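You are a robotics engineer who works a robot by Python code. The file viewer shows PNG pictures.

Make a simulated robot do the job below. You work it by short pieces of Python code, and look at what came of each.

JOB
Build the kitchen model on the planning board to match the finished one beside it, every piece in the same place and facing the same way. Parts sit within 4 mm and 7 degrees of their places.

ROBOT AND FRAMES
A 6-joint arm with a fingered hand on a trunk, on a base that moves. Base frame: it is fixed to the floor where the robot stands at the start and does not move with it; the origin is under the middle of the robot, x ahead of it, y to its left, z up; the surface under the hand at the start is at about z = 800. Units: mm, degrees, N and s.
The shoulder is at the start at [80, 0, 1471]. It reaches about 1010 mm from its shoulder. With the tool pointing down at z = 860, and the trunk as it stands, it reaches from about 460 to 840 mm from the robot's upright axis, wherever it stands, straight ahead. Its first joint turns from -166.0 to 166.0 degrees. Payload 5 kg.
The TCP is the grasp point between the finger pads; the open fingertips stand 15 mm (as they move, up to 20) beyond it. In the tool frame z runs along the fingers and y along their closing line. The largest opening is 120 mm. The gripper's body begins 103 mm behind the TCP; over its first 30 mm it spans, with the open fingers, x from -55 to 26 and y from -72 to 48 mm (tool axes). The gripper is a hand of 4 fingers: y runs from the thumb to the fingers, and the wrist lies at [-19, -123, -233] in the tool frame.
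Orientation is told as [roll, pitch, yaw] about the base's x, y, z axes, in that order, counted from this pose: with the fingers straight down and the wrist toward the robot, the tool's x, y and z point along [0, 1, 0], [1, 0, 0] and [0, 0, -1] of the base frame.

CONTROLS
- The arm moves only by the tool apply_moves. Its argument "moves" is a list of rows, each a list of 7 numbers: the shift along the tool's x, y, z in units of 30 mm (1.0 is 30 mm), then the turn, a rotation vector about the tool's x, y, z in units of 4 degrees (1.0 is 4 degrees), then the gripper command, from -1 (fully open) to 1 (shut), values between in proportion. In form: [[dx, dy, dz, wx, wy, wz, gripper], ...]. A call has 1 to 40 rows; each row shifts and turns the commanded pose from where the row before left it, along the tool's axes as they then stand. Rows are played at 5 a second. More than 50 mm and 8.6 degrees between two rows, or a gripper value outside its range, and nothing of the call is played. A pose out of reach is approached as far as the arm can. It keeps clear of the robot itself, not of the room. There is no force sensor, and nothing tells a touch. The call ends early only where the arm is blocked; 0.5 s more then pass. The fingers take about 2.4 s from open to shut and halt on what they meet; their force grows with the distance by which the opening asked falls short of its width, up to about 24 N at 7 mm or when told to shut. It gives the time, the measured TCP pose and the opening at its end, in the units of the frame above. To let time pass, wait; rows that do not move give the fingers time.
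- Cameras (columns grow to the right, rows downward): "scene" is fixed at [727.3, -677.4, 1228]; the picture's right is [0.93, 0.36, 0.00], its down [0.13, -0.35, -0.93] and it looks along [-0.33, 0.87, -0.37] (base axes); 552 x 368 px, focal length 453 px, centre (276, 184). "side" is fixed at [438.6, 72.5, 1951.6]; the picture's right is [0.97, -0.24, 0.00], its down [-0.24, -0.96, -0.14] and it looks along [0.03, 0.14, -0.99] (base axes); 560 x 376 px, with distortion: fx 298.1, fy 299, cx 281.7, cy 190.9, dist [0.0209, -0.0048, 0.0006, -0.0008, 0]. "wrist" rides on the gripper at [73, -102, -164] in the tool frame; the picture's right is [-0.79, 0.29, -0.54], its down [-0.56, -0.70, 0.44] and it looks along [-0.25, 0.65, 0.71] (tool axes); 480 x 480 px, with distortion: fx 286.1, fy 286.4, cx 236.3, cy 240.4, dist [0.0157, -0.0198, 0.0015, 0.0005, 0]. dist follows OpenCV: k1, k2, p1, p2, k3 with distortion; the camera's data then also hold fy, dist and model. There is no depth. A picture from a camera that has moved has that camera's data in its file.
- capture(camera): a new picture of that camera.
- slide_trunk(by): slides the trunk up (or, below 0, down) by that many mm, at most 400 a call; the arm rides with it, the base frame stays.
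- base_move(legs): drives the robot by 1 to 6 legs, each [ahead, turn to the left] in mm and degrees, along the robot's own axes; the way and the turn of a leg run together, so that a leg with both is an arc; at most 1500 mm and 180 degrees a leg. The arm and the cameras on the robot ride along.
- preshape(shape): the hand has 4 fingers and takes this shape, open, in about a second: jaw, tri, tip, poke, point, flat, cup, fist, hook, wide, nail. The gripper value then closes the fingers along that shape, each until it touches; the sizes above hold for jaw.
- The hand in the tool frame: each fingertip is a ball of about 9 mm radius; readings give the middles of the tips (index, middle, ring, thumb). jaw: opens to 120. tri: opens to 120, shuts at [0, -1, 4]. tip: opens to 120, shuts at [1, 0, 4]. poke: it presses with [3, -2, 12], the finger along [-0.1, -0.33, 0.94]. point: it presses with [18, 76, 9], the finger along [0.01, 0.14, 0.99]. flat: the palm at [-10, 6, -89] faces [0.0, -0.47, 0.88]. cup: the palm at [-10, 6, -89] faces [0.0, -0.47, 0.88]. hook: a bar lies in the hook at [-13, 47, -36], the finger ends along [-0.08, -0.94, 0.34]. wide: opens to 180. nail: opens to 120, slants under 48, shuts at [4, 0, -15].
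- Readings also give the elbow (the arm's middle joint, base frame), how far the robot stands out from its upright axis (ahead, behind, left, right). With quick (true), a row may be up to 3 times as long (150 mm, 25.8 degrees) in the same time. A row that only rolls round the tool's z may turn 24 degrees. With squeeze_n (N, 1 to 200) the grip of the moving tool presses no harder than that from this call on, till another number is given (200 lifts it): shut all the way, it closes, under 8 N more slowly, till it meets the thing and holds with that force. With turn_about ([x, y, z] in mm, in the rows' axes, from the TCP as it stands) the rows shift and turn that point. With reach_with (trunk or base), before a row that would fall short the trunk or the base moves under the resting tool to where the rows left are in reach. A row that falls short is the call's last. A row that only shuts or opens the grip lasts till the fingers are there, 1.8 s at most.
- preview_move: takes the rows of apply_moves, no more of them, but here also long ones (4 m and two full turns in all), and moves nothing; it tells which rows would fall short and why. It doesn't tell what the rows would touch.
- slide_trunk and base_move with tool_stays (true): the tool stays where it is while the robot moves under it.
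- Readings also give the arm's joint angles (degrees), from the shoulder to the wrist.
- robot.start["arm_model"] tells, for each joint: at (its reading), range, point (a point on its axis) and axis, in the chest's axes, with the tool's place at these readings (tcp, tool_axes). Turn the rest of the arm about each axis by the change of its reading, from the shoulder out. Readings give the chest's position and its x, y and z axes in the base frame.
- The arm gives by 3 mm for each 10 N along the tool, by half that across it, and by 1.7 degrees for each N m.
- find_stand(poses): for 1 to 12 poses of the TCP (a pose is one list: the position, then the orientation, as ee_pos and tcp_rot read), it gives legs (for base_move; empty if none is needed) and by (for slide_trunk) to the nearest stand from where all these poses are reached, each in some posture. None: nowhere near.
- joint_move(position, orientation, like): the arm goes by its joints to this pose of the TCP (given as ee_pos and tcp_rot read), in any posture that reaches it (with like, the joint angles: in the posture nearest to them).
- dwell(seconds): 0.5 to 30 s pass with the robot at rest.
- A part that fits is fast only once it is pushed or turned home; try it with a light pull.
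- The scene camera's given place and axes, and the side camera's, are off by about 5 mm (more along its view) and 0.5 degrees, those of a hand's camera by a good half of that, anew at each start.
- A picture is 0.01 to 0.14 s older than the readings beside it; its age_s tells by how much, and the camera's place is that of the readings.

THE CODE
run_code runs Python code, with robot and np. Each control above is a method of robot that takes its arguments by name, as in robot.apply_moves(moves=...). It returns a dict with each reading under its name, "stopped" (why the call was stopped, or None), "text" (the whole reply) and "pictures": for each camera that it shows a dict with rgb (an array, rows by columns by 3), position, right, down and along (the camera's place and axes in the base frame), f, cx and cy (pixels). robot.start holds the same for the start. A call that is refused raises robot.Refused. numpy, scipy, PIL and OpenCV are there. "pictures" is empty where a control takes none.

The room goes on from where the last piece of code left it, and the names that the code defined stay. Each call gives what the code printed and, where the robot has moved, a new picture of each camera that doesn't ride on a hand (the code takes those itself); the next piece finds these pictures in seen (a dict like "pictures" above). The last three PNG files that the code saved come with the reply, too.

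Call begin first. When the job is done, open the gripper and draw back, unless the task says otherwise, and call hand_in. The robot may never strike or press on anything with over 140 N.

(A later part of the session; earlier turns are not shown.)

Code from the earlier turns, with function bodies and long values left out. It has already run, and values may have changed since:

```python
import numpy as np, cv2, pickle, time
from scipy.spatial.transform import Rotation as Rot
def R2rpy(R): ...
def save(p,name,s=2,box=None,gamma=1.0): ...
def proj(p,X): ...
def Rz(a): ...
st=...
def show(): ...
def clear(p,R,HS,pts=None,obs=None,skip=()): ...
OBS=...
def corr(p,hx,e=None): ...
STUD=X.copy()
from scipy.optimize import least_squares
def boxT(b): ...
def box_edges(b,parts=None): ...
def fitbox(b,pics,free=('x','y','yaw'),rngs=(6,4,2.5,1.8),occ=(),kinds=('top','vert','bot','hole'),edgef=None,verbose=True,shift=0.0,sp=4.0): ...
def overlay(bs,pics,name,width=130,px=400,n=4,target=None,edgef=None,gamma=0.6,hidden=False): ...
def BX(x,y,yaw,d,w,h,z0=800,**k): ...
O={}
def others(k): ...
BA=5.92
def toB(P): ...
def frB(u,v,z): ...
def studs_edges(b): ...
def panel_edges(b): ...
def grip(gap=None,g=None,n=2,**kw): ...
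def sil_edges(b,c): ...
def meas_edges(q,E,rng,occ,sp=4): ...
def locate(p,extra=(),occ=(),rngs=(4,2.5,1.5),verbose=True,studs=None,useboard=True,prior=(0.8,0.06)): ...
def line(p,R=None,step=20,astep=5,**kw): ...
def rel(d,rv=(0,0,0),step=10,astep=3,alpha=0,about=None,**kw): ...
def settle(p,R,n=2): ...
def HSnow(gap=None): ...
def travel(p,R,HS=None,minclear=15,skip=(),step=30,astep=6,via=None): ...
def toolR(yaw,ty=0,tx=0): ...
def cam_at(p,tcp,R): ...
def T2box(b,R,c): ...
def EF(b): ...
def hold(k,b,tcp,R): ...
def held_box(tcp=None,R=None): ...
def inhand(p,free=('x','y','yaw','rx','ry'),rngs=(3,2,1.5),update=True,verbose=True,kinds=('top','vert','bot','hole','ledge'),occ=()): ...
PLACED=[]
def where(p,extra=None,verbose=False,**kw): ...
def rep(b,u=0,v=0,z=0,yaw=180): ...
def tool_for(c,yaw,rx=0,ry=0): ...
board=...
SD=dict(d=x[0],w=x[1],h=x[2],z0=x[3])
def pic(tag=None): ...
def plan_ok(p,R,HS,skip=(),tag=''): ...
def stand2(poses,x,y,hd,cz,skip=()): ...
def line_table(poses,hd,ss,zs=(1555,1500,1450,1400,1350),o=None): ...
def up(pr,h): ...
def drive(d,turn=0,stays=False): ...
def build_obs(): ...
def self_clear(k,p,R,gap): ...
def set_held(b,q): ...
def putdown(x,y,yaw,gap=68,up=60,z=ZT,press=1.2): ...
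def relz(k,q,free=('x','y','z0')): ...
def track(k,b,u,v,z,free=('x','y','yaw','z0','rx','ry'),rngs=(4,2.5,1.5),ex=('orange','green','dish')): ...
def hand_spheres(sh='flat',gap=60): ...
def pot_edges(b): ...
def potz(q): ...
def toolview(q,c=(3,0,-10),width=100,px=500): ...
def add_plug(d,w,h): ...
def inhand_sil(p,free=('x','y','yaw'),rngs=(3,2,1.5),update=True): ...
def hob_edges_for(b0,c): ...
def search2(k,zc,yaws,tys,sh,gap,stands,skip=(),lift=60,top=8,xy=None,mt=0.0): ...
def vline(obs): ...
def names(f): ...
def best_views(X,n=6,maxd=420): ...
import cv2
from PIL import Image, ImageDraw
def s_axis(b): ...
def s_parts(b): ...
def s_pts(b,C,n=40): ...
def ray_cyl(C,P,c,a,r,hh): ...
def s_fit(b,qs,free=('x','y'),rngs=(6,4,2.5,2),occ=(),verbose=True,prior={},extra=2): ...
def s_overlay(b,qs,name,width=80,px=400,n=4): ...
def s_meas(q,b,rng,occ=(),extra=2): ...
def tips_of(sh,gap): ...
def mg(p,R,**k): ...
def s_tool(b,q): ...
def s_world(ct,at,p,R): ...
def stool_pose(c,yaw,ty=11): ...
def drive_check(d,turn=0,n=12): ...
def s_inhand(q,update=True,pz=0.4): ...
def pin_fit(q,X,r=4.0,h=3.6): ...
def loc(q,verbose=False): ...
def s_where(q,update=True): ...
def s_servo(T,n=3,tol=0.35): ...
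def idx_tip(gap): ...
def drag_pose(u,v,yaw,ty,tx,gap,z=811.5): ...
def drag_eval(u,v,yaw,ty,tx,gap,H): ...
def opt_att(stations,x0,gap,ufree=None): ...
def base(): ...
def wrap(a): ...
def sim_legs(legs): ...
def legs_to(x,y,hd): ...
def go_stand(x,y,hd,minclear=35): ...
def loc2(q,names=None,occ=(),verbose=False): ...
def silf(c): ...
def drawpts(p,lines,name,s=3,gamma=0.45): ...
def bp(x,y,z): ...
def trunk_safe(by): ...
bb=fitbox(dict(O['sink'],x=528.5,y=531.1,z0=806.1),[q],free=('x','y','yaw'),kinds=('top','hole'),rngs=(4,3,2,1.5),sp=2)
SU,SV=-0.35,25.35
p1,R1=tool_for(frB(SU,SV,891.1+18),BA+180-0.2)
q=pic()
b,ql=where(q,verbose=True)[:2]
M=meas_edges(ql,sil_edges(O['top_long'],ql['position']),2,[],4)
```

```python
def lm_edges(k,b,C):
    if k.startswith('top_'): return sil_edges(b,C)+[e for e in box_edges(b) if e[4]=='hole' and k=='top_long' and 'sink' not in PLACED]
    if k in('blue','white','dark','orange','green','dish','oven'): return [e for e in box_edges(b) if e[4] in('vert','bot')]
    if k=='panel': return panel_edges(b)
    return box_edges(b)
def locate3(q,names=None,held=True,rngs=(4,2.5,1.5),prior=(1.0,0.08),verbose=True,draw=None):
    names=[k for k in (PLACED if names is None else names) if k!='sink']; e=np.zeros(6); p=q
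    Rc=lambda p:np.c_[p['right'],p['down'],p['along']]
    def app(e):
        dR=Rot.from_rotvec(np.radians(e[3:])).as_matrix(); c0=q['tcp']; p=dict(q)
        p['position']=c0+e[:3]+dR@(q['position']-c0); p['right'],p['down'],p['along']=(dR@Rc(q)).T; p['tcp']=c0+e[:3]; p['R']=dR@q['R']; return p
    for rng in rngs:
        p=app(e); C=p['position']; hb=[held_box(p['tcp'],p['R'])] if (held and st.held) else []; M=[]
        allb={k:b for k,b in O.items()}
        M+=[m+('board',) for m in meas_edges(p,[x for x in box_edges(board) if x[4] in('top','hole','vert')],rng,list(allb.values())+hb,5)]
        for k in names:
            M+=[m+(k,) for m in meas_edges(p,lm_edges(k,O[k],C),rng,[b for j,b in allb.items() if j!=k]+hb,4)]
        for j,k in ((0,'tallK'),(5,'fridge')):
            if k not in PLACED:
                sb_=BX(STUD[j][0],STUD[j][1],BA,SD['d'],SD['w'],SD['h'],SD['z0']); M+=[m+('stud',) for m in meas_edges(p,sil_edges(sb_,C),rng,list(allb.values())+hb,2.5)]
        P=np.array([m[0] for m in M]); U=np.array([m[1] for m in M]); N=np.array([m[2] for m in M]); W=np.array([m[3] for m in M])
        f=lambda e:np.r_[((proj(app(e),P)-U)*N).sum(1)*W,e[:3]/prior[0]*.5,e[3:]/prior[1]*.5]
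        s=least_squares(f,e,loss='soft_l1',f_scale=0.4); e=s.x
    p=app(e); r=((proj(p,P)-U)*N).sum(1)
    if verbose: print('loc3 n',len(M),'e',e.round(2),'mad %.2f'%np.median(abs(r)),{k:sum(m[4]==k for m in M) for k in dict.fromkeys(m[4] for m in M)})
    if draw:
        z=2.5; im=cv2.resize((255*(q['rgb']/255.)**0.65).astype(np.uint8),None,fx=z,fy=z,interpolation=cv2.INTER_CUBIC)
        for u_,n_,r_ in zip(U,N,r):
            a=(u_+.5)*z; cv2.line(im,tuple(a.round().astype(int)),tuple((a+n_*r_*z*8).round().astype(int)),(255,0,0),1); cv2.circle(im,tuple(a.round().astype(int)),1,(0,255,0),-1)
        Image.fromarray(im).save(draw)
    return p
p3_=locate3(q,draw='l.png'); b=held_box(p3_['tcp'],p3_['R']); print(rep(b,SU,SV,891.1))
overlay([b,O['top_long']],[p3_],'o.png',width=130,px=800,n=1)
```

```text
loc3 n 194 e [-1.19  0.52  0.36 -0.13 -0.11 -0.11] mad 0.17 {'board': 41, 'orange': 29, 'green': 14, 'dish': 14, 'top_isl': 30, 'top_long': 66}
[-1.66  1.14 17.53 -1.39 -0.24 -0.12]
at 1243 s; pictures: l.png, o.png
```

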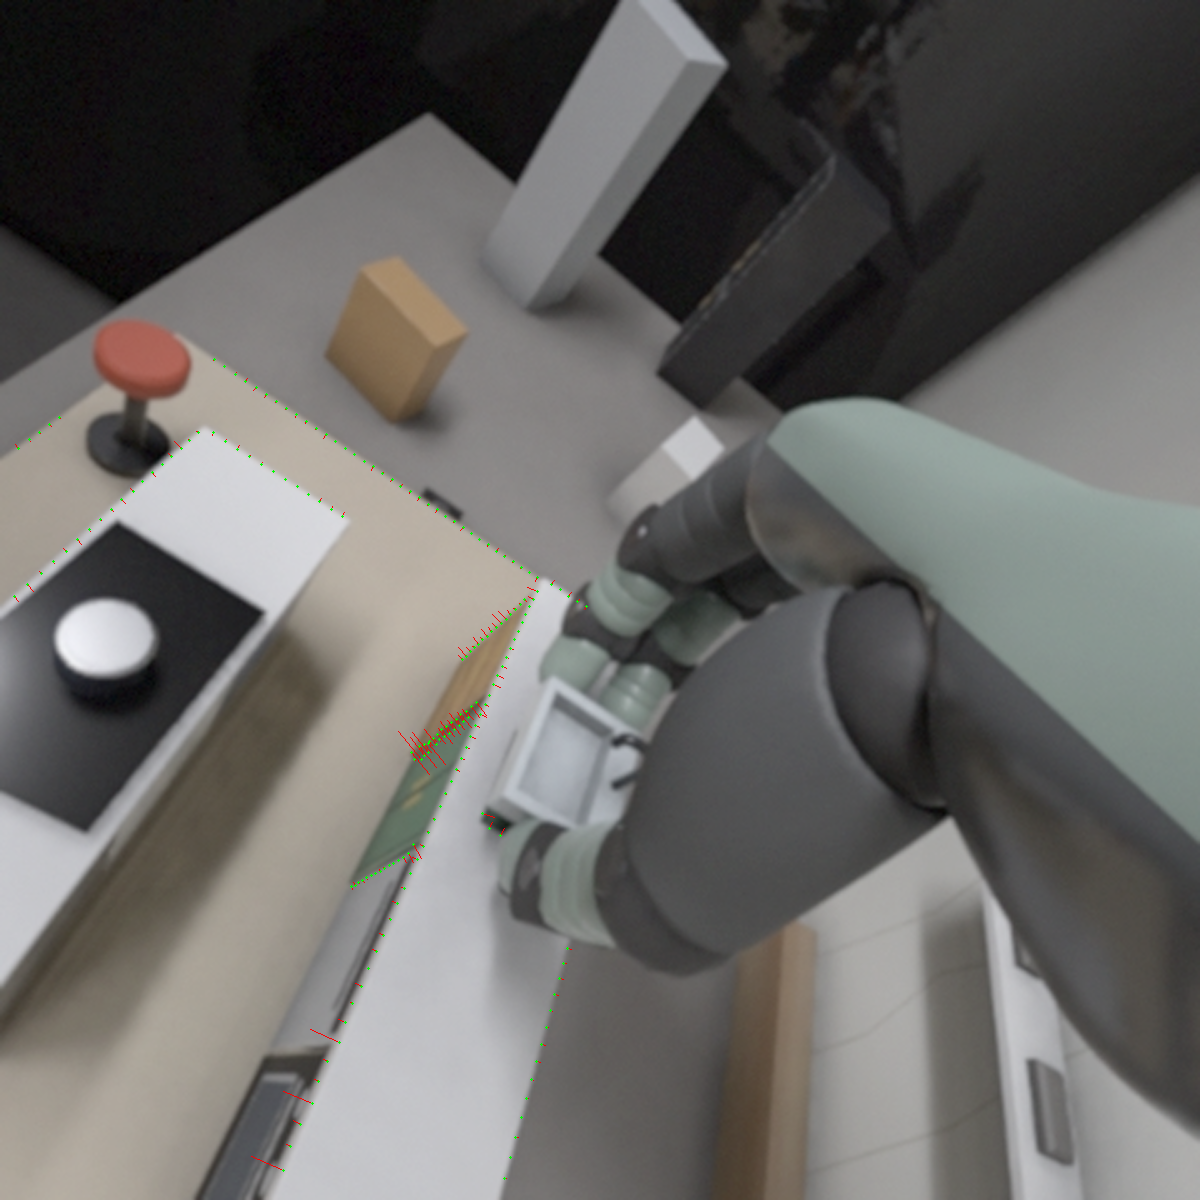

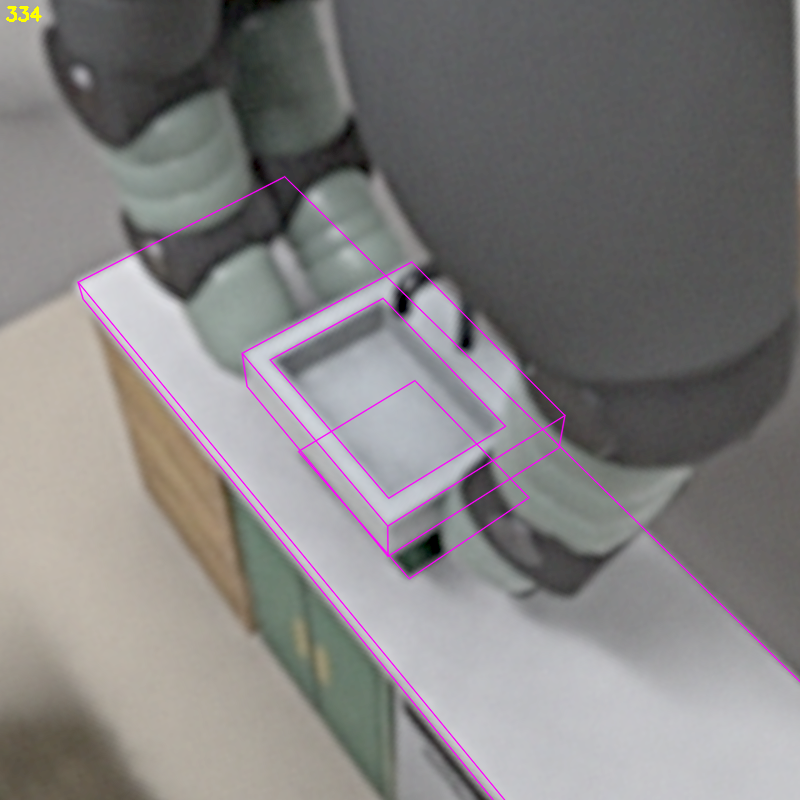

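```python
def meas3(u,v,z,yaw=180,ih=('x','y','yaw'),kinds=('top','vert','bot','hole','ledge'),names=None,verbose=False):
    q=pic()
    if ih: inhand(q,free=ih,kinds=kinds,verbose=verbose)
    p=locate3(q,names=names,verbose=verbose); b=held_box(p['tcp'],p['R']); e=rep(b,u,v,z,yaw); print('  at',e,'gap',q['gap'],'cmd-read z %.1f'%(st.cp[2]-q['tcp'][2]))
    return q,p,b,np.array(e,float)
def corr3(b,e,gain=1.0,dz=None,yaw=180,tilt=True,step=4):
    Rb=boxT(b)[0] if isinstance(boxT(b),tuple) else None
    if Rb.shape!=(3,3): Rb=boxT(b)[1]
    rv=Rot.from_matrix(Rz(BA+yaw)@Rb.T).as_rotvec()
    if not tilt: rv[:2]=0
    rv[np.abs(rv)<np.radians(0.25)]=0
    Rn=Rot.from_rotvec(rv*gain).as_matrix()@st.cR; d=-Rz(BA)@e[:3]*gain
    if dz is not None: d[2]=dz
    line(st.cp+d+st.cR@st.held['ct']-Rn@st.held['ct'],Rn,step=step,astep=2,alpha=0)
def servo3(u,v,z,n=4,tol=0.35,yaw=180,tilt=True,**kw):
    for i in range(n):
        q,p,b,e=meas3(u,v,z,yaw,**kw)
        if (np.abs(e[:2]).max()<tol and abs(e[2])<0.8 and abs(e[3])<0.6 and (not tilt or np.abs(e[4:]).max()<0.6)) or i==n-1: break
        corr3(b,e,gain=1.0 if i==0 else 0.8,yaw=yaw,tilt=tilt)
    return q,p,b,e
print([np.shape(x) for x in boxT(b)])
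q,p,b,e=servo3(SU,SV,891.1+8.5,n=4,yaw=179.8,kinds=('top','hole'))
for dz,g_ in ((-2.3,0.4),(-1.8,0.3)):
    corr3(b,e,gain=g_,dz=dz,yaw=179.8,step=2); q,p,b,e=meas3(SU,SV,891.1,179.8,kinds=('top','hole'))
overlay([b,O['top_long']],[p],'o.png',width=130,px=800,n=1)
```

```text
[(3, 3), (3,)]
  at [-1.21  1.19  9.08 -0.91 -0.42  0.33] gap 35.9 cmd-read z -0.0
  at [-0.23  0.22 -0.71  0.19  0.23 -0.05] gap 35.7 cmd-read z 2.6
  at [ 0.38 -0.31  6.15  0.09  0.17 -0.15] gap 35.7 cmd-read z 0.5
  at [ 0.37 -0.16  5.79  0.09  0.34 -0.13] gap 35.7 cmd-read z -1.0
at 1247 s; pictures: scene, side, o.png
```

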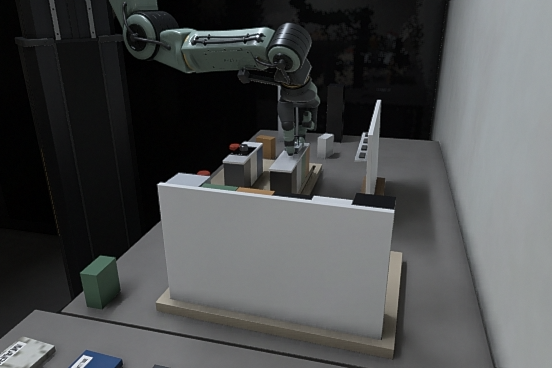

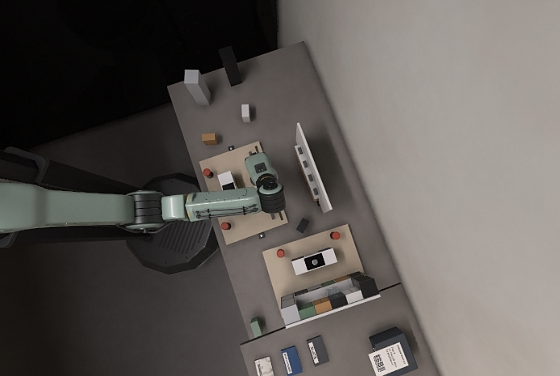

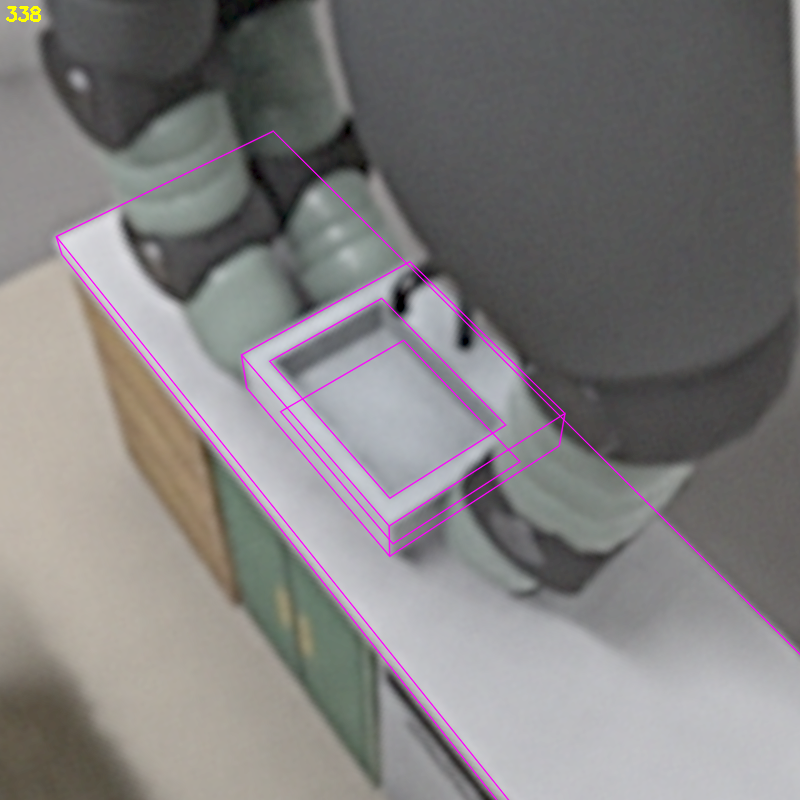

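```python
corr3(b,e,gain=0.8,dz=-1.5,yaw=179.8,step=2,tilt=False); q,p,b,e=meas3(SU,SV,891.1,179.8,kinds=('top','hole'),verbose=True); print(q['tips'],q['tcp'].round(1),st.cp.round(1))
f_=fitbox(b,[p],free=('x','y','yaw','z0'),kinds=('top','hole'),rngs=(2,1.5),sp=2,verbose=False); print(rep(f_,SU,SV,891.1))
r=robot.capture(camera='scene'); save(r['pictures']['scene'],'s.png',14,box=(265,120,325,175),gamma=0.7)
```

```text
inhand d [0.29 0.19 0.   0.42 0.   0.  ]
loc3 n 190 e [-1.34 -0.52  0.83 -0.06 -0.   -0.14] mad 0.15 {'board': 41, 'orange': 28, 'green': 15, 'dish': 14, 'top_isl': 30, 'top_long': 62}
  at [-0.04 -0.4   6.22  0.41  0.49  0.09] gap 36.0 cmd-read z -2.4
[[11.0, 26.7, 4.8], [-11.1, 27.0, 5.2], [-33.1, -5.9, -75.8], [-0.1, -28.6, 3.1]] [405.4 295.2 908.1] [404.9 294.  905.7]
[-0.09 -0.44  6.3   0.22  0.49  0.09]
at 1248 s; pictures: scene, side, s.png
```

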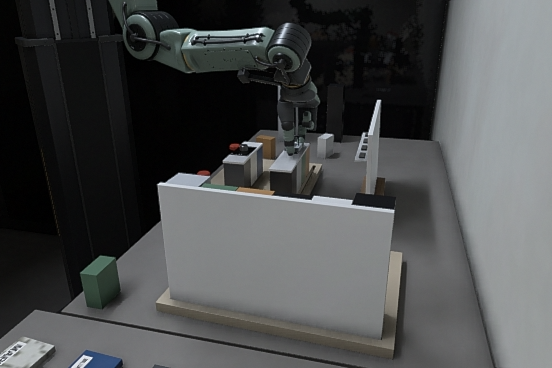

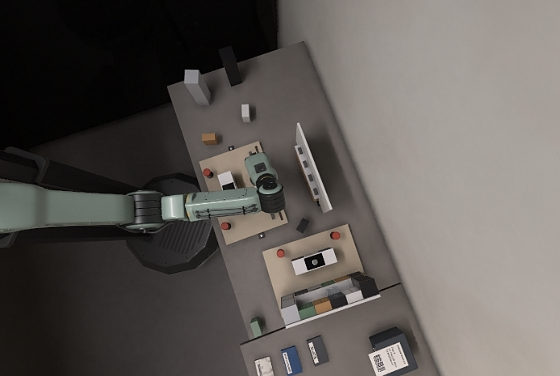

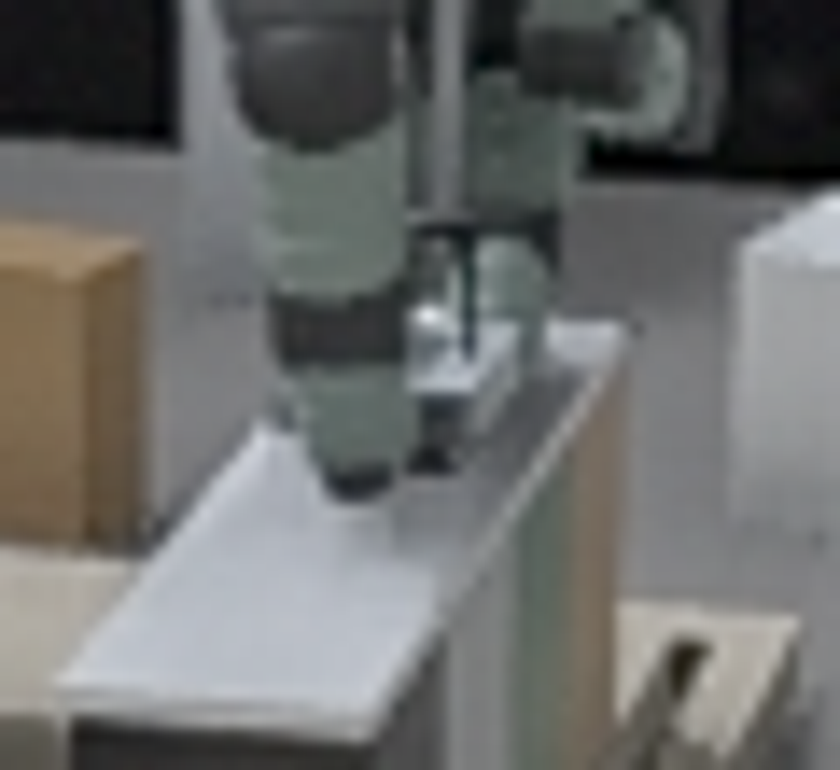

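```python
def probe(du,dv):
    global q,p,b,e
    rel([0,0,4.2],step=3)
    for i in range(3):
        q,p,b,e=meas3(SU+du,SV+dv,891.1,179.8,ih=None)
        if np.abs(e[:2]).max()<0.25 or i==2: break
        corr3(b,e,gain=0.8,dz=0,yaw=179.8,step=2,tilt=False)
    rel([0,0,-4.2],step=1.5); q,p,b,e=meas3(SU,SV,891.1,179.8,ih=None); return e[2]<5.3
for du,dv in ((0.35,0.7),(0.35,1.4),(1.1,0.6)):
    print('probe',du,dv)
    if probe(du,dv): print('in'); break
print(q['tcp'].round(1),st.cp.round(1))
```

```text
probe 0.35 0.7
  at [-0.5  -1.83  7.39  0.4   0.21  0.01] gap 36.0 cmd-read z -0.1
  at [-0.94  0.25  7.13 -0.09  0.22 -0.01] gap 36.0 cmd-read z 0.0
  at [ 0.13  0.5   7.07 -0.08  0.23 -0.04] gap 36.0 cmd-read z 0.6
  at [ 0.24  1.2   6.23 -0.12  0.57 -0.04] gap 36.0 cmd-read z -2.9
probe 0.35 1.4
  at [-0.09  0.11  7.13 -0.08  0.21 -0.01] gap 35.7 cmd-read z 0.5
  at [ 0.88  1.36  6.22 -0.06  0.63  0.07] gap 35.9 cmd-read z -2.1
probe 1.1 0.6
  at [-0.17  0.98  6.71 -0.09  0.31 -0.01] gap 35.6 cmd-read z 0.5
  at [ 0.46  0.51  6.07  0.05  0.17 -0.2 ] gap 35.6 cmd-read z 0.7
  at [-0.79 -0.11  6.66 -0.08  0.25  0.  ] gap 35.6 cmd-read z 1.3
  at [ 1.23  0.49  5.65  0.03  0.46 -0.16] gap 35.7 cmd-read z -3.0
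[406.1 294.7 908.7] [405.8 294.1 905.7]
at 1259 s; pictures: scene, side
```

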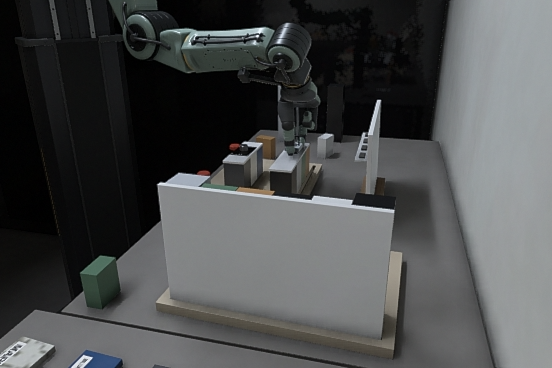

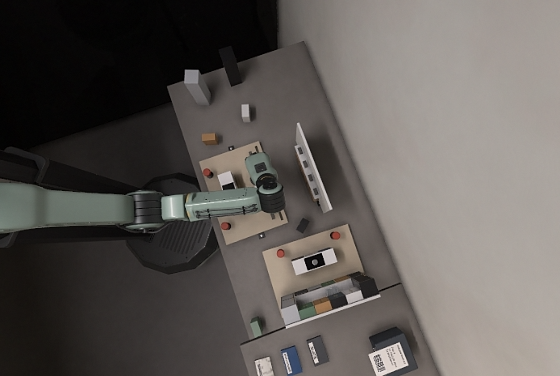

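```python
rel([0,0,5],step=3)
for i in range(4):
    q,p,b,e=meas3(SU+0.15,SV+0.3,891.1,179.8,ih=('x','y','yaw') if i==0 else None,kinds=('top','hole'))
    if np.abs(e[:2]).max()<0.3 or i==3: break
    corr3(b,e,gain=0.7,dz=0,yaw=179.8,step=2,tilt=False)
rel([0,0,-2.6],step=1.3); q,p,b,e=meas3(SU,SV,891.1,179.8,ih=None)
hb=b; grip(44,squeeze_n=5); grip(52); st.held=None
O['sink']=dict(hb,z0=891.1,rx=0.,ry=0.); build_obs(); OBS.pop('tap',None)
q=pic(); p=locate3(q)
for z0 in (891.1,894,897):
    f_=fitbox(dict(O['sink'],z0=z0),[p],free=('x','y','yaw','z0','rx','ry'),kinds=('top','hole'),rngs=(3,2,1.5),sp=2,verbose=False); print(rep(f_,SU,SV,891.1))
overlay([O['sink'],O['top_long']],[p],'o.png',width=130,px=800,n=1)
r=robot.capture(camera='scene'); save(r['pictures']['scene'],'s.png',14,box=(265,120,325,175),gamma=0.7)
```

```text
at [-0.   -0.51  7.22 -0.53  0.19 -0.01] gap 35.6 cmd-read z 1.2
  at [ 0.21  1.02  6.54  0.13  0.17 -0.17] gap 35.6 cmd-read z 0.7
  at [ 0.61  0.09  7.42  0.11  0.18 -0.17] gap 35.6 cmd-read z 0.3
  at [ 0.58  0.09  7.33  0.12  0.17 -0.19] gap 35.5 cmd-read z 0.4
  at [-0.21 -0.13  6.5  -0.    0.42  0.02] gap 35.1 cmd-read z -0.1
loc3 n 223 e [-1.27  0.82 -0.92 -0.01  0.06  0.04] mad 0.30 {'board': 40, 'orange': 29, 'green': 13, 'dish': 14, 'top_isl': 63, 'top_long': 64}
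[-0.02  0.85  0.34 -0.16  0.61  0.46]
[-0.04  0.84  0.34 -0.17  0.58  0.37]
[  1.85   6.65  -2.36   5.44 -15.71  -6.26]
at 1267 s; pictures: scene, side, o.png, s.png
```

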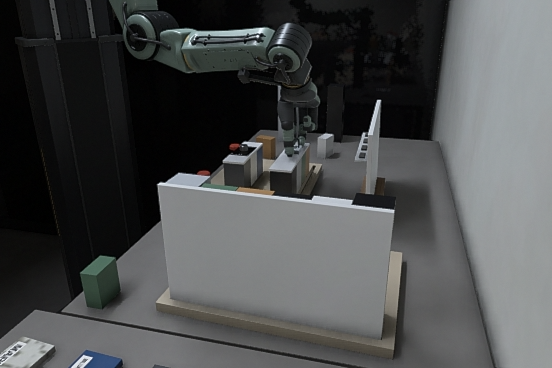

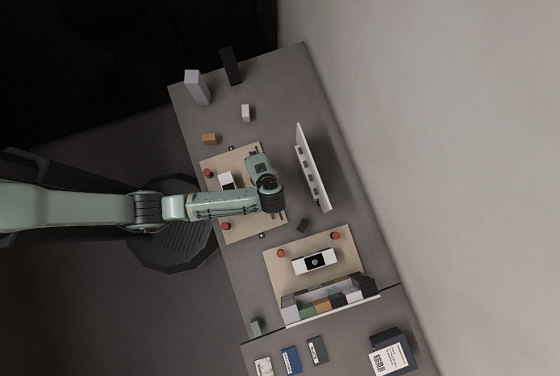

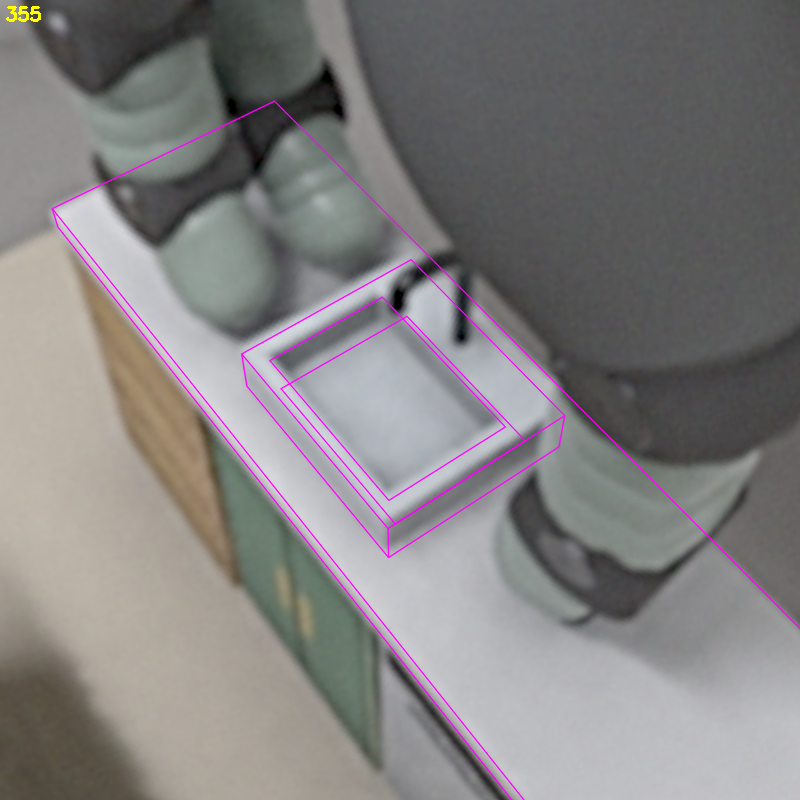

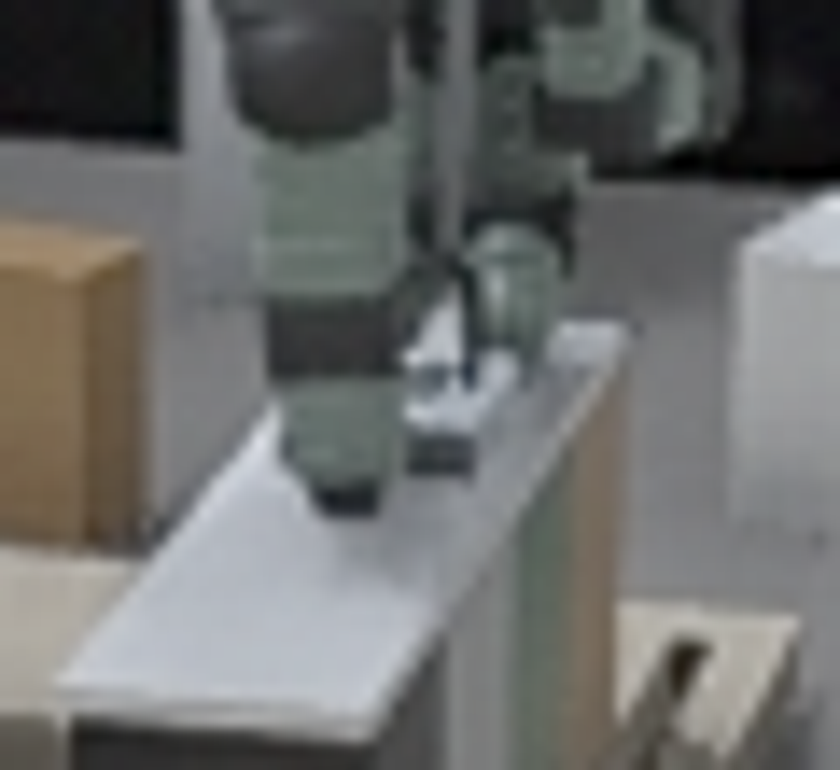

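```python
rel([0,0,15],step=5); rel([0,0,35],step=12); qa=pic()
travel(frB(-60,10,985),toolR(70,-25,0),minclear=15); qb=pic(); show()
PLACED.append('sink')
ps_=[locate3(qa),locate3(qb)]
for p in ps_:
    f_=fitbox(O['sink'],[p],free=('x','y','yaw','z0','rx','ry'),kinds=('top','hole'),rngs=(3,2,1.5),sp=2,verbose=False); print(rep(f_,0,25.5,891.1))
f_=fitbox(O['sink'],ps_,free=('x','y','yaw','z0'),kinds=('top','hole'),rngs=(3,2,1.5),sp=2,verbose=False); print(rep(f_,0,25.5,891.1))
O['sink'].update(x=f_['x'],y=f_['y'],yaw=f_['yaw']); build_obs(); print(OBS.get('tap'))
overlay([O['sink']],ps_,'o.png',width=110,px=700,n=2)
print(O['panel'])
```

```text
t 1271.8 p [346.3, 273.5, 984.6] rot [-25.0, -0.1, 70.0] gap 50.8 q [-21.2, -5.3, 0.0, 118.8, 33.0, -83.8, -83.7] base [-161.1, 289.3, -32.0] chestz 1512.3
loc3 n 221 e [-1.05  0.19  1.96 -0.07 -0.24 -0.13] mad 0.17 {'board': 52, 'orange': 30, 'green': 11, 'dish': 13, 'top_isl': 31, 'top_long': 84}
loc3 n 489 e [-0.9   0.18  0.24  0.22 -0.16 -0.02] mad 0.27 {'board': 72, 'blue': 22, 'white': 26, 'orange': 34, 'green': 27, 'dish': 32, 'top_isl': 95, 'oven': 32, 'top_long': 105, 'stud': 44}
[-0.73  0.19  1.03 -0.48  0.82 -0.03]
[ 0.62  0.5  -0.14  0.62  0.27  0.23]
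[-0.72  0.33  1.01 -0.03  0.    0.  ]
((np.float64(411.4538634566292), np.float64(295.40576458869214), 907.1), (9, 2, 16.0), 185.8871377732838)
{'x': 600.7335236237453, 'y': 258.67191182579757, 'yaw': 185.92140754326556, 'd': 8.439830149373865, 'w': 306.9823073862462, 'h': 196.42476243317876, 'z0': 805.879562701213, 'rx': 0, 'ry': 1.8839054411642784, 'ld': 27.043441347419133, 'lw': 199.9609906852751, 'lz': 130.3119395611575, 'lh': 4, 'ly': 0.04931748640921178}
at 1272 s; pictures: scene, side, o.png
```

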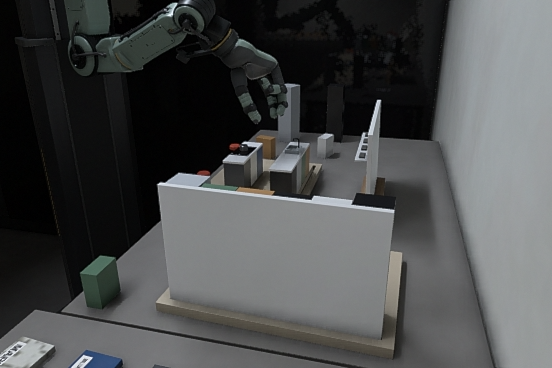

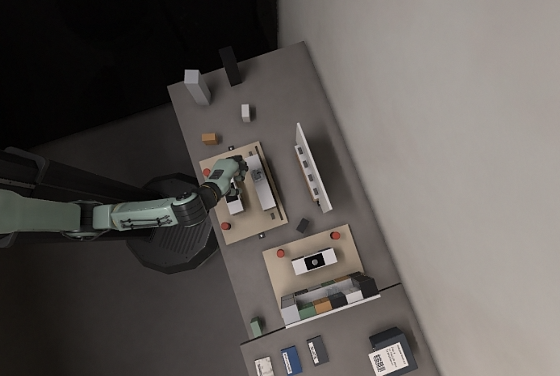

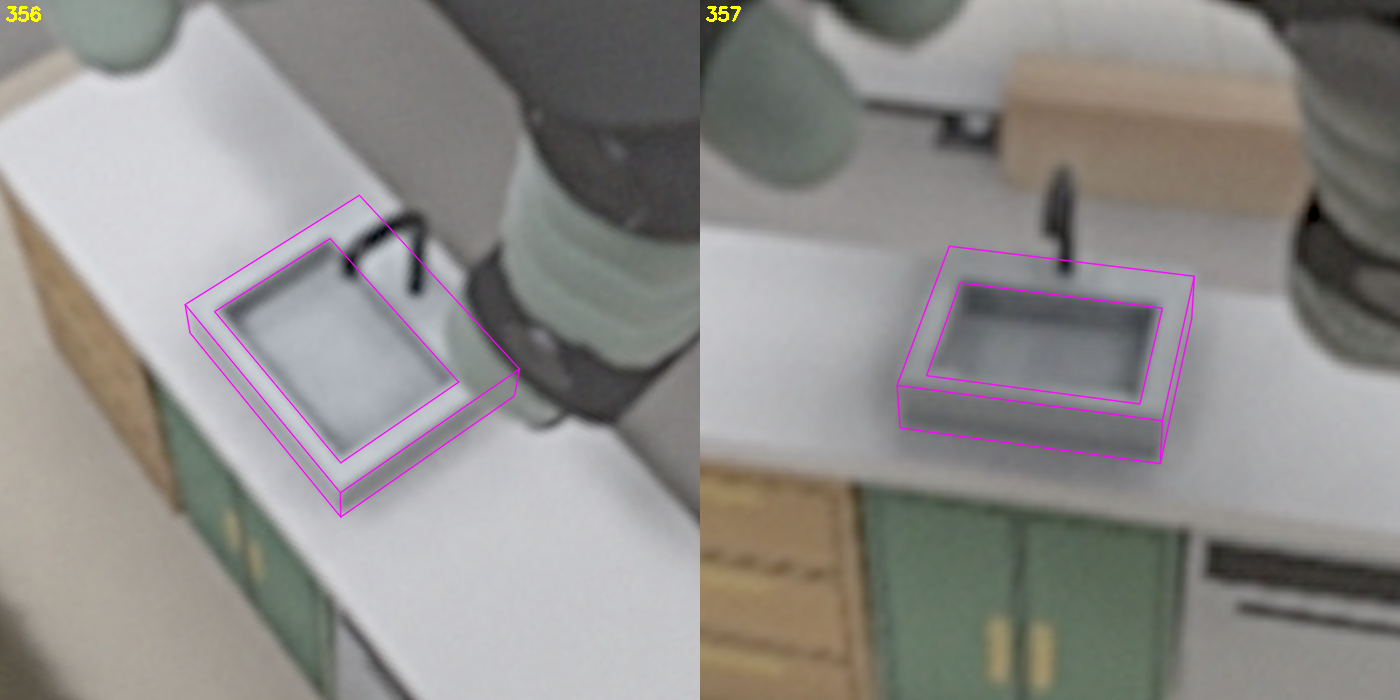

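```python
pb=O['panel']; print(toB(np.array([pb['x'],pb['y'],0])).round(1))
Rg=toolR(BA,0,0); ptop=frB(187.5,-30.2,1002.3-17+4.3); pput=frB(29.05,-0.4,998-17+4.3)
H=hand_spheres('tri',40)
for nm,p_ in (('pick',ptop),('lift',ptop+[0,0,45]),('put',pput),('put+',pput+[0,0,45])): print(nm,clear(p_,Rg,H,skip=('panel',)),mg(p_,Rg))
grip(40)
travel(ptop+[-10,0,60],Rg,minclear=15); qa=pic()
travel(ptop+[0,0,30],Rg,minclear=4,step=12); qb=pic(); show()
f_=fitbox(dict(pb,rx=0.),[qa,qb],free=('x','y','yaw','z0','ry'),edgef=panel_edges,kinds=('top','vert','bot','ledge'),occ=others('panel'))
print(toB(np.array([f_['x'],f_['y'],0])).round(1))
overlay([f_],[qb],'o.png',width=420,px=1000,n=1,edgef=panel_edges); save(qb,'w.png',2)
```

```text
[190.8 -30.2   0. ]
pick (np.float64(37.06217879250994), 'ledge') 44.13365775907585
lift (np.float64(82.06217879250994), 'ledge') 40.56014120908361
put (np.float64(53.08038330159954), 'tap') 21.51014782680447
put+ (np.float64(96.01921329395475), 'tap') 23.874492479096602
t 1277.9 p [596.8, 259.4, 1019.5] rot [0.2, -0.2, 5.7] gap 40.2 q [-29.9, 29.9, 0.0, 79.2, 5.1, -72.2, -7.6] base [-161.1, 289.3, -32.0] chestz 1512.3
{'x': 600.9, 'y': 259.42, 'yaw': 185.98, 'z0': 805.9, 'ry': 2.18} n 712 views 2 mad 0.58
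[191.  -29.5   0. ]
at 1278 s; pictures: scene, side, o.png, w.png
```

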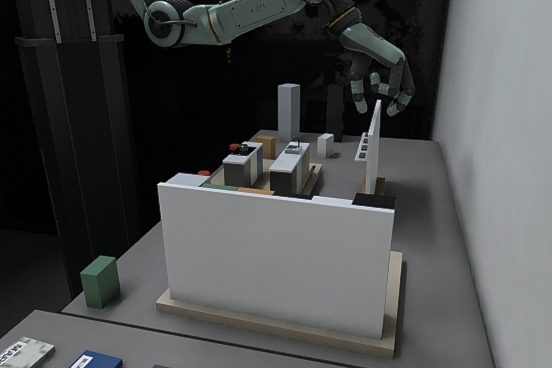

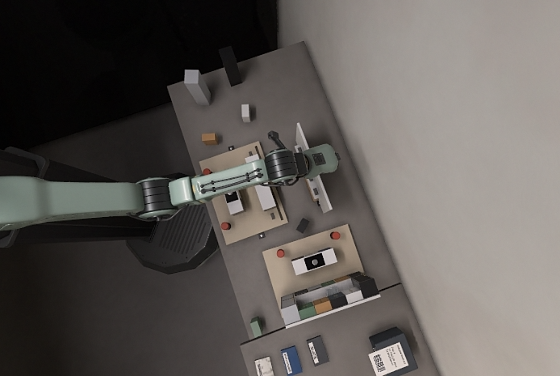

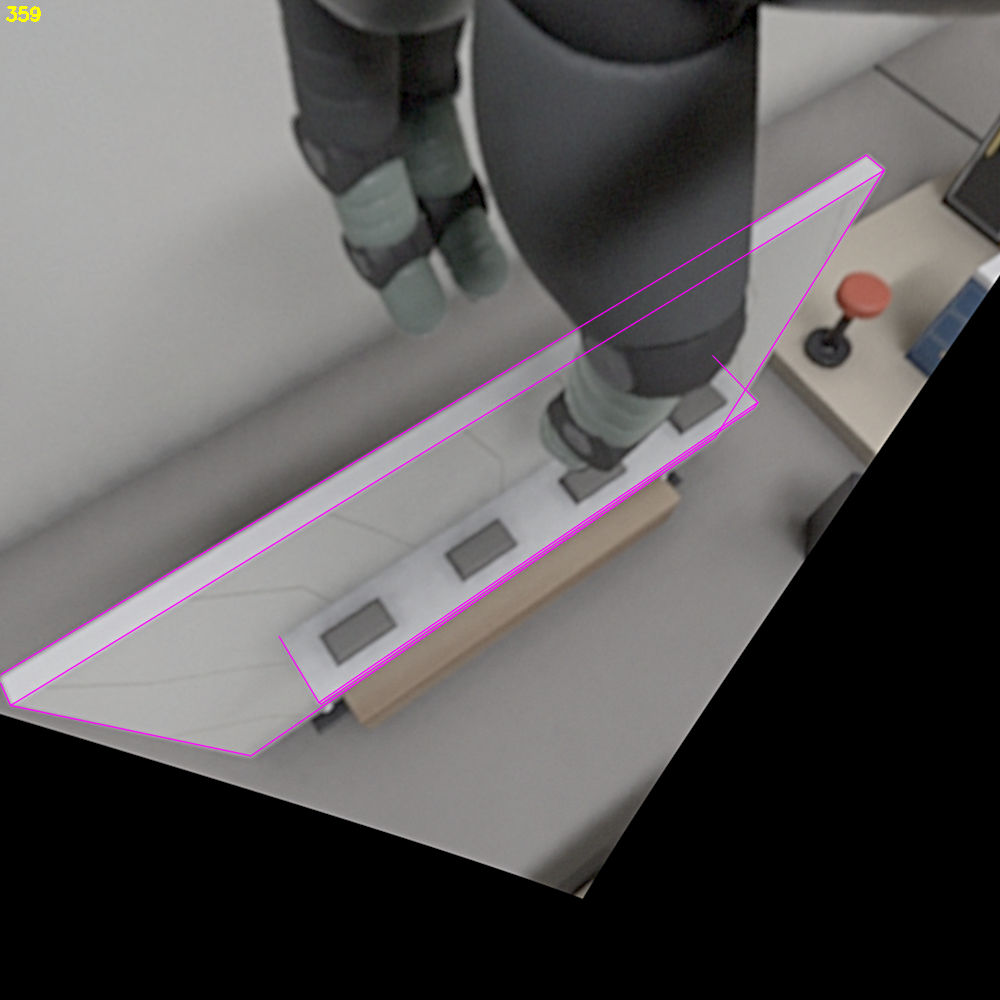

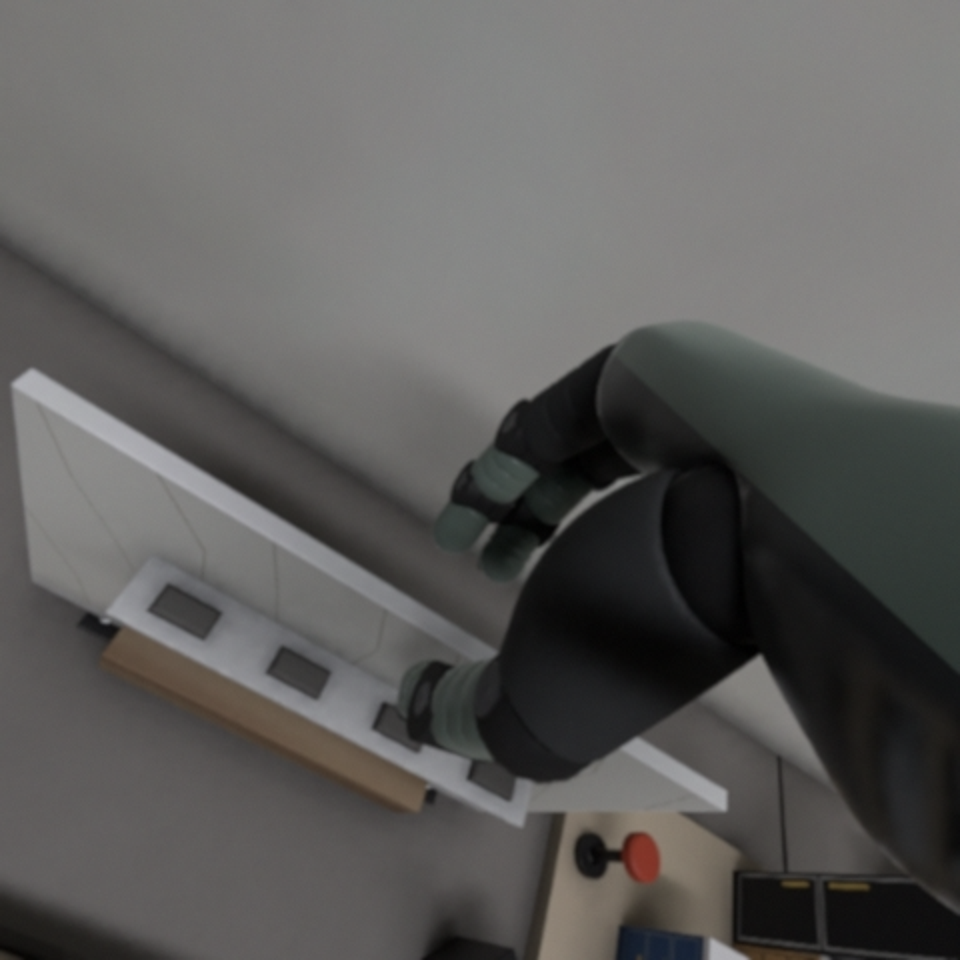

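```python
for dv in (0,8,15):
  for ty in (0,-6,6):
    R_=toolR(BA,ty,0); cam=cam_at(qb,frB(29.05,dv,998-17+4.3+10),R_) 
    pts=[frB(25,153.5,812),frB(25,153.5,1008),frB(24.4,154.5,814.3),frB(25,-153.5,812),frB(25,-153.5,1008),frB(0,127.8,817),frB(0,170,814),frB(-24,101,891),frB(-95,0,891)]
    print(dv,ty,proj(cam,np.array(pts)).round().astype(int).tolist())
ps_=[qa,qb]
f2_=fitbox(dict(f_),ps_,free=('x','y','yaw','z0','ry','d','w','h','ld','lw','lz','ly'),edgef=panel_edges,kinds=('top','vert','bot','ledge'),occ=others('panel'),rngs=(2.5,1.8,1.5))
print(panel_edges(f_)[12:])
```

```text
0 0 [[13, 281], [8, 152], [12, 280], [250, 406], [394, 399], [19, 314], [-25, 292], [29, 334], [97, 500]]
0 -6 [[-6, 265], [12, 133], [-8, 264], [232, 400], [376, 401], [0, 300], [-48, 275], [16, 324], [82, 495]]
0 6 [[32, 295], [8, 171], [30, 295], [270, 412], [412, 397], [38, 326], [-3, 308], [43, 344], [112, 506]]
8 0 [[21, 285], [23, 162], [19, 284], [255, 409], [400, 404], [27, 318], [-16, 297], [40, 339], [108, 504]]
8 -6 [[2, 269], [28, 145], [1, 269], [236, 403], [382, 405], [8, 305], [-38, 280], [26, 330], [93, 499]]
8 6 [[39, 299], [22, 179], [38, 298], [275, 414], [420, 402], [45, 330], [5, 312], [53, 348], [122, 510]]
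15 0 [[28, 289], [36, 170], [26, 288], [259, 411], [406, 407], [34, 321], [-9, 300], [48, 344], [117, 508]]
15 -6 [[9, 274], [41, 155], [8, 273], [240, 405], [386, 408], [16, 309], [-30, 284], [36, 335], [102, 502]]
15 6 [[45, 302], [34, 185], [44, 301], [279, 417], [426, 405], [52, 333], [12, 315], [61, 352], [131, 513]]
{'x': 607.56, 'y': 254.4, 'yaw': 185.95, 'z0': 790.49, 'ry': 1.77, 'd': 8.89, 'w': 329.86, 'h': 197.07, 'ld': 33.36, 'lw': 200.38, 'lz': 145.59, 'ly': -5.58} n 768 views 2 mad 0.53
[(array([581.35, 357.85, 935.96]), array([554.47, 355.03, 934.93]), array([-0.1 ,  0.99,  0.  ]), array([-0.04, -0.  ,  1.  ]), 'ledge'), (array([581.5 , 357.87, 931.96]), array([554.62, 355.05, 930.93]), array([-0.1 ,  0.99,  0.  ]), array([ 0.04,  0.  , -1.  ]), 'ledge'), (array([554.47, 355.03, 934.93]), array([575.31, 156.16, 934.93]), array([-0.99, -0.1 , -0.04]), array([-0.04, -0.  ,  1.  ]), 'ledge'), (array([602.19, 158.98, 935.96]), array([575.31, 156.16, 934.93]), array([ 0.1 , -0.99,  0.  ]), array([-0.04, -0.  ,  1.  ]), 'ledge'), (array([554.62, 355.05, 930.93]), array([575.46, 156.18, 930.93]), array([-0.99, -0.1 , -0.04]), array([ 0.04,  0.  , -1.  ]), 'ledge'), (array([602.34, 158.99, 931.96]), array([575.46, 156.18, 930.93]), array([ 0.1 , -0.99,  0.  ]), array([ 0.04,  0.  , -1.  ]), 'ledge'), (array([554.62, 355.05, 930.93]), array([554.47, 355.03, 934.93]), array([-0.99, -0.1 , -0.04]), array([-0.1 ,  0.99,  0.  ]), 'ledge'), (array([575.46, 156.18, 930.93]), array([575.31, 156.16, 934.93]), array([-0.99, -0.1 , -0.04]), array([ 0.1 , -0.99,  0.  ]), 'ledge')]
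at 1278 s; pictures: none, as the robot has not moved
```

```python
def edge_res(b,q,ef,rng=2.5,occ=()):
    out=[]
    for j,E in enumerate(ef(b)):
        M=meas_edges(q,[E],rng,list(occ),4)
        if len(M)>2:
            P=np.array([m[0] for m in M]); r=((np.array([m[1] for m in M])-proj(q,P))*np.array([m[2] for m in M])).sum(1)
            out.append((j,E[4],toB(E[0]).round().astype(int).tolist(),toB(E[1]).round().astype(int).tolist(),len(M),np.array([m[2] for m in M]).mean(0).round(1).tolist(),[round(float(np.median(x)),2) for x in np.array_split(r,3)]))
    return out
for qq in (qa,qb):
    for o in edge_res(f_,qq,panel_edges,occ=others('panel')): print(o)
    print()
```

```text
(0, 'top', [188, 124, 1002], [188, -183, 1002], 43, [-0.5, 0.9], [-0.88, -0.78, -0.76])
(6, 'top', [179, 124, 1002], [179, -183, 1002], 46, [-0.5, 0.9], [-1.22, -1.15, -1.03])
(10, 'vert', [187, 124, 806], [179, 124, 1002], 49, [1.0, -0.0], [-0.17, 0.18, 0.87])
(11, 'vert', [187, -183, 806], [179, -183, 1002], 48, [0.0, 1.0], [-0.02, -0.2, -1.11])
(12, 'ledge', [182, 70, 936], [155, 70, 935], 6, [-0.8, -0.6], [0.4, 0.3, 0.43])
(14, 'ledge', [155, 70, 935], [155, -130, 935], 49, [-0.5, 0.9], [-0.22, -0.25, -0.33])
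(15, 'ledge', [182, -130, 936], [155, -130, 935], 5, [-1.0, -0.3], [-0.43, -0.34, -0.23])
(16, 'ledge', [155, 70, 931], [155, -130, 931], 49, [-0.5, 0.9], [-1.38, -1.33, -1.32])

(0, 'top', [188, 124, 1002], [188, -183, 1002], 42, [-0.5, 0.9], [1.05, 0.9, 0.93])
(6, 'top', [179, 124, 1002], [179, -183, 1002], 47, [-0.5, 0.9], [0.59, 0.58, 0.53])
(10, 'vert', [187, 124, 806], [179, 124, 1002], 49, [1.0, -0.1], [-0.85, -0.46, 0.09])
(11, 'vert', [187, -183, 806], [179, -183, 1002], 49, [-0.0, 1.0], [1.04, 1.03, 0.27])
(12, 'ledge', [182, 70, 936], [155, 70, 935], 6, [-0.8, -0.6], [-0.05, 0.12, -0.13])
(14, 'ledge', [155, 70, 935], [155, -130, 935], 49, [-0.5, 0.9], [1.37, 1.34, 1.21])
(15, 'ledge', [182, -130, 936], [155, -130, 935], 5, [-1.0, -0.2], [0.06, -0.1, 0.03])
(16, 'ledge', [155, 70, 931], [155, -130, 931], 49, [-0.5, 0.9], [0.12, 0.13, 0.1])
at 1278 s; pictures: none, as the robot has not moved
```

```python
KP=('top','vert','bot','ledge')
for qq in (qa,qb):
    g_=fitbox(f_,[qq],free=('x','y','yaw','z0','ry','rx'),edgef=panel_edges,kinds=KP,occ=others('panel'),rngs=(2.5,1.8,1.5))
    g2_=fitbox(g_,[qq],free=('x','y','yaw','z0','ry','rx','d','ld','lz','lw'),edgef=panel_edges,kinds=KP,occ=others('panel'),rngs=(1.8,1.5))
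    print(toB(np.array([g_['x'],g_['y'],0])).round(1))
Rg=toolR(BA,9,0); cg=frB(186.5,-29.8,1001.8-17.5); pg=cg-Rg@np.array([0,0,4.3])
print(clear(pg,Rg,hand_spheres('tri',40),skip=('panel',)),mg(pg,Rg),clear(pg,Rg,hand_spheres('tri',40)))
line(pg+[0,0,32],Rg); line(pg,Rg,step=8); settle(pg,Rg); q=pic(); show()
g_=fitbox(f_,[q],free=('x','y','yaw','z0','ry','rx'),edgef=panel_edges,kinds=KP,occ=others('panel'),rngs=(3,2,1.5))
Rb,cb=boxT(g_); top=cb+Rb@np.array([0,0,g_['h']]); print('top centre in tool',((top-q['tcp'])@q['R']).round(1), ((top-np.array([0,0,17.5])-q['tcp'])@q['R']).round(1)); save(q,'w.png',2)
```

```text
{'x': 600.69, 'y': 259.45, 'yaw': 186.02, 'z0': 805.8, 'ry': 1.86, 'rx': -0.05} n 334 views 1 mad 0.21
{'x': 600.44, 'y': 259.38, 'yaw': 186.06, 'z0': 806.28, 'ry': 1.87, 'rx': -0.12, 'd': 8.15, 'ld': 26.63, 'lz': 129.31, 'lw': 200.99} n 333 views 1 mad 0.14
[190.8 -29.5   0. ]
{'x': 601.05, 'y': 260.15, 'yaw': 186.13, 'z0': 806.34, 'ry': 2.51, 'rx': -0.55} n 376 views 1 mad 0.39
{'x': 600.88, 'y': 260.03, 'yaw': 186.27, 'z0': 807.69, 'ry': 2.65, 'rx': -0.76, 'd': 7.93, 'ld': 26.37, 'lz': 126.29, 'lw': 202.69} n 377 views 1 mad 0.23
[191.2 -28.8   0. ]
(np.float64(36.06464112439096), 'ledge') 44.77801404006547 (np.float64(10.252186024367305), 'panel')
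t 1282.7 p [595.2, 257.6, 989.2] rot [8.9, -0.1, 6.0] gap 40.2 q [-26.4, 29.8, 0.0, 73.1, 15.2, -68.0, -10.0] base [-161.1, 289.3, -32.0] chestz 1512.3
{'x': 599.84, 'y': 259.09, 'yaw': 185.86, 'z0': 806.19, 'ry': 1.87, 'rx': 0.04} n 346 views 1 mad 0.21
top centre in tool [  2.2  -1.8 -13.2] [-0.5 -1.9  4.1]
at 1283 s; pictures: scene, side, w.png
```

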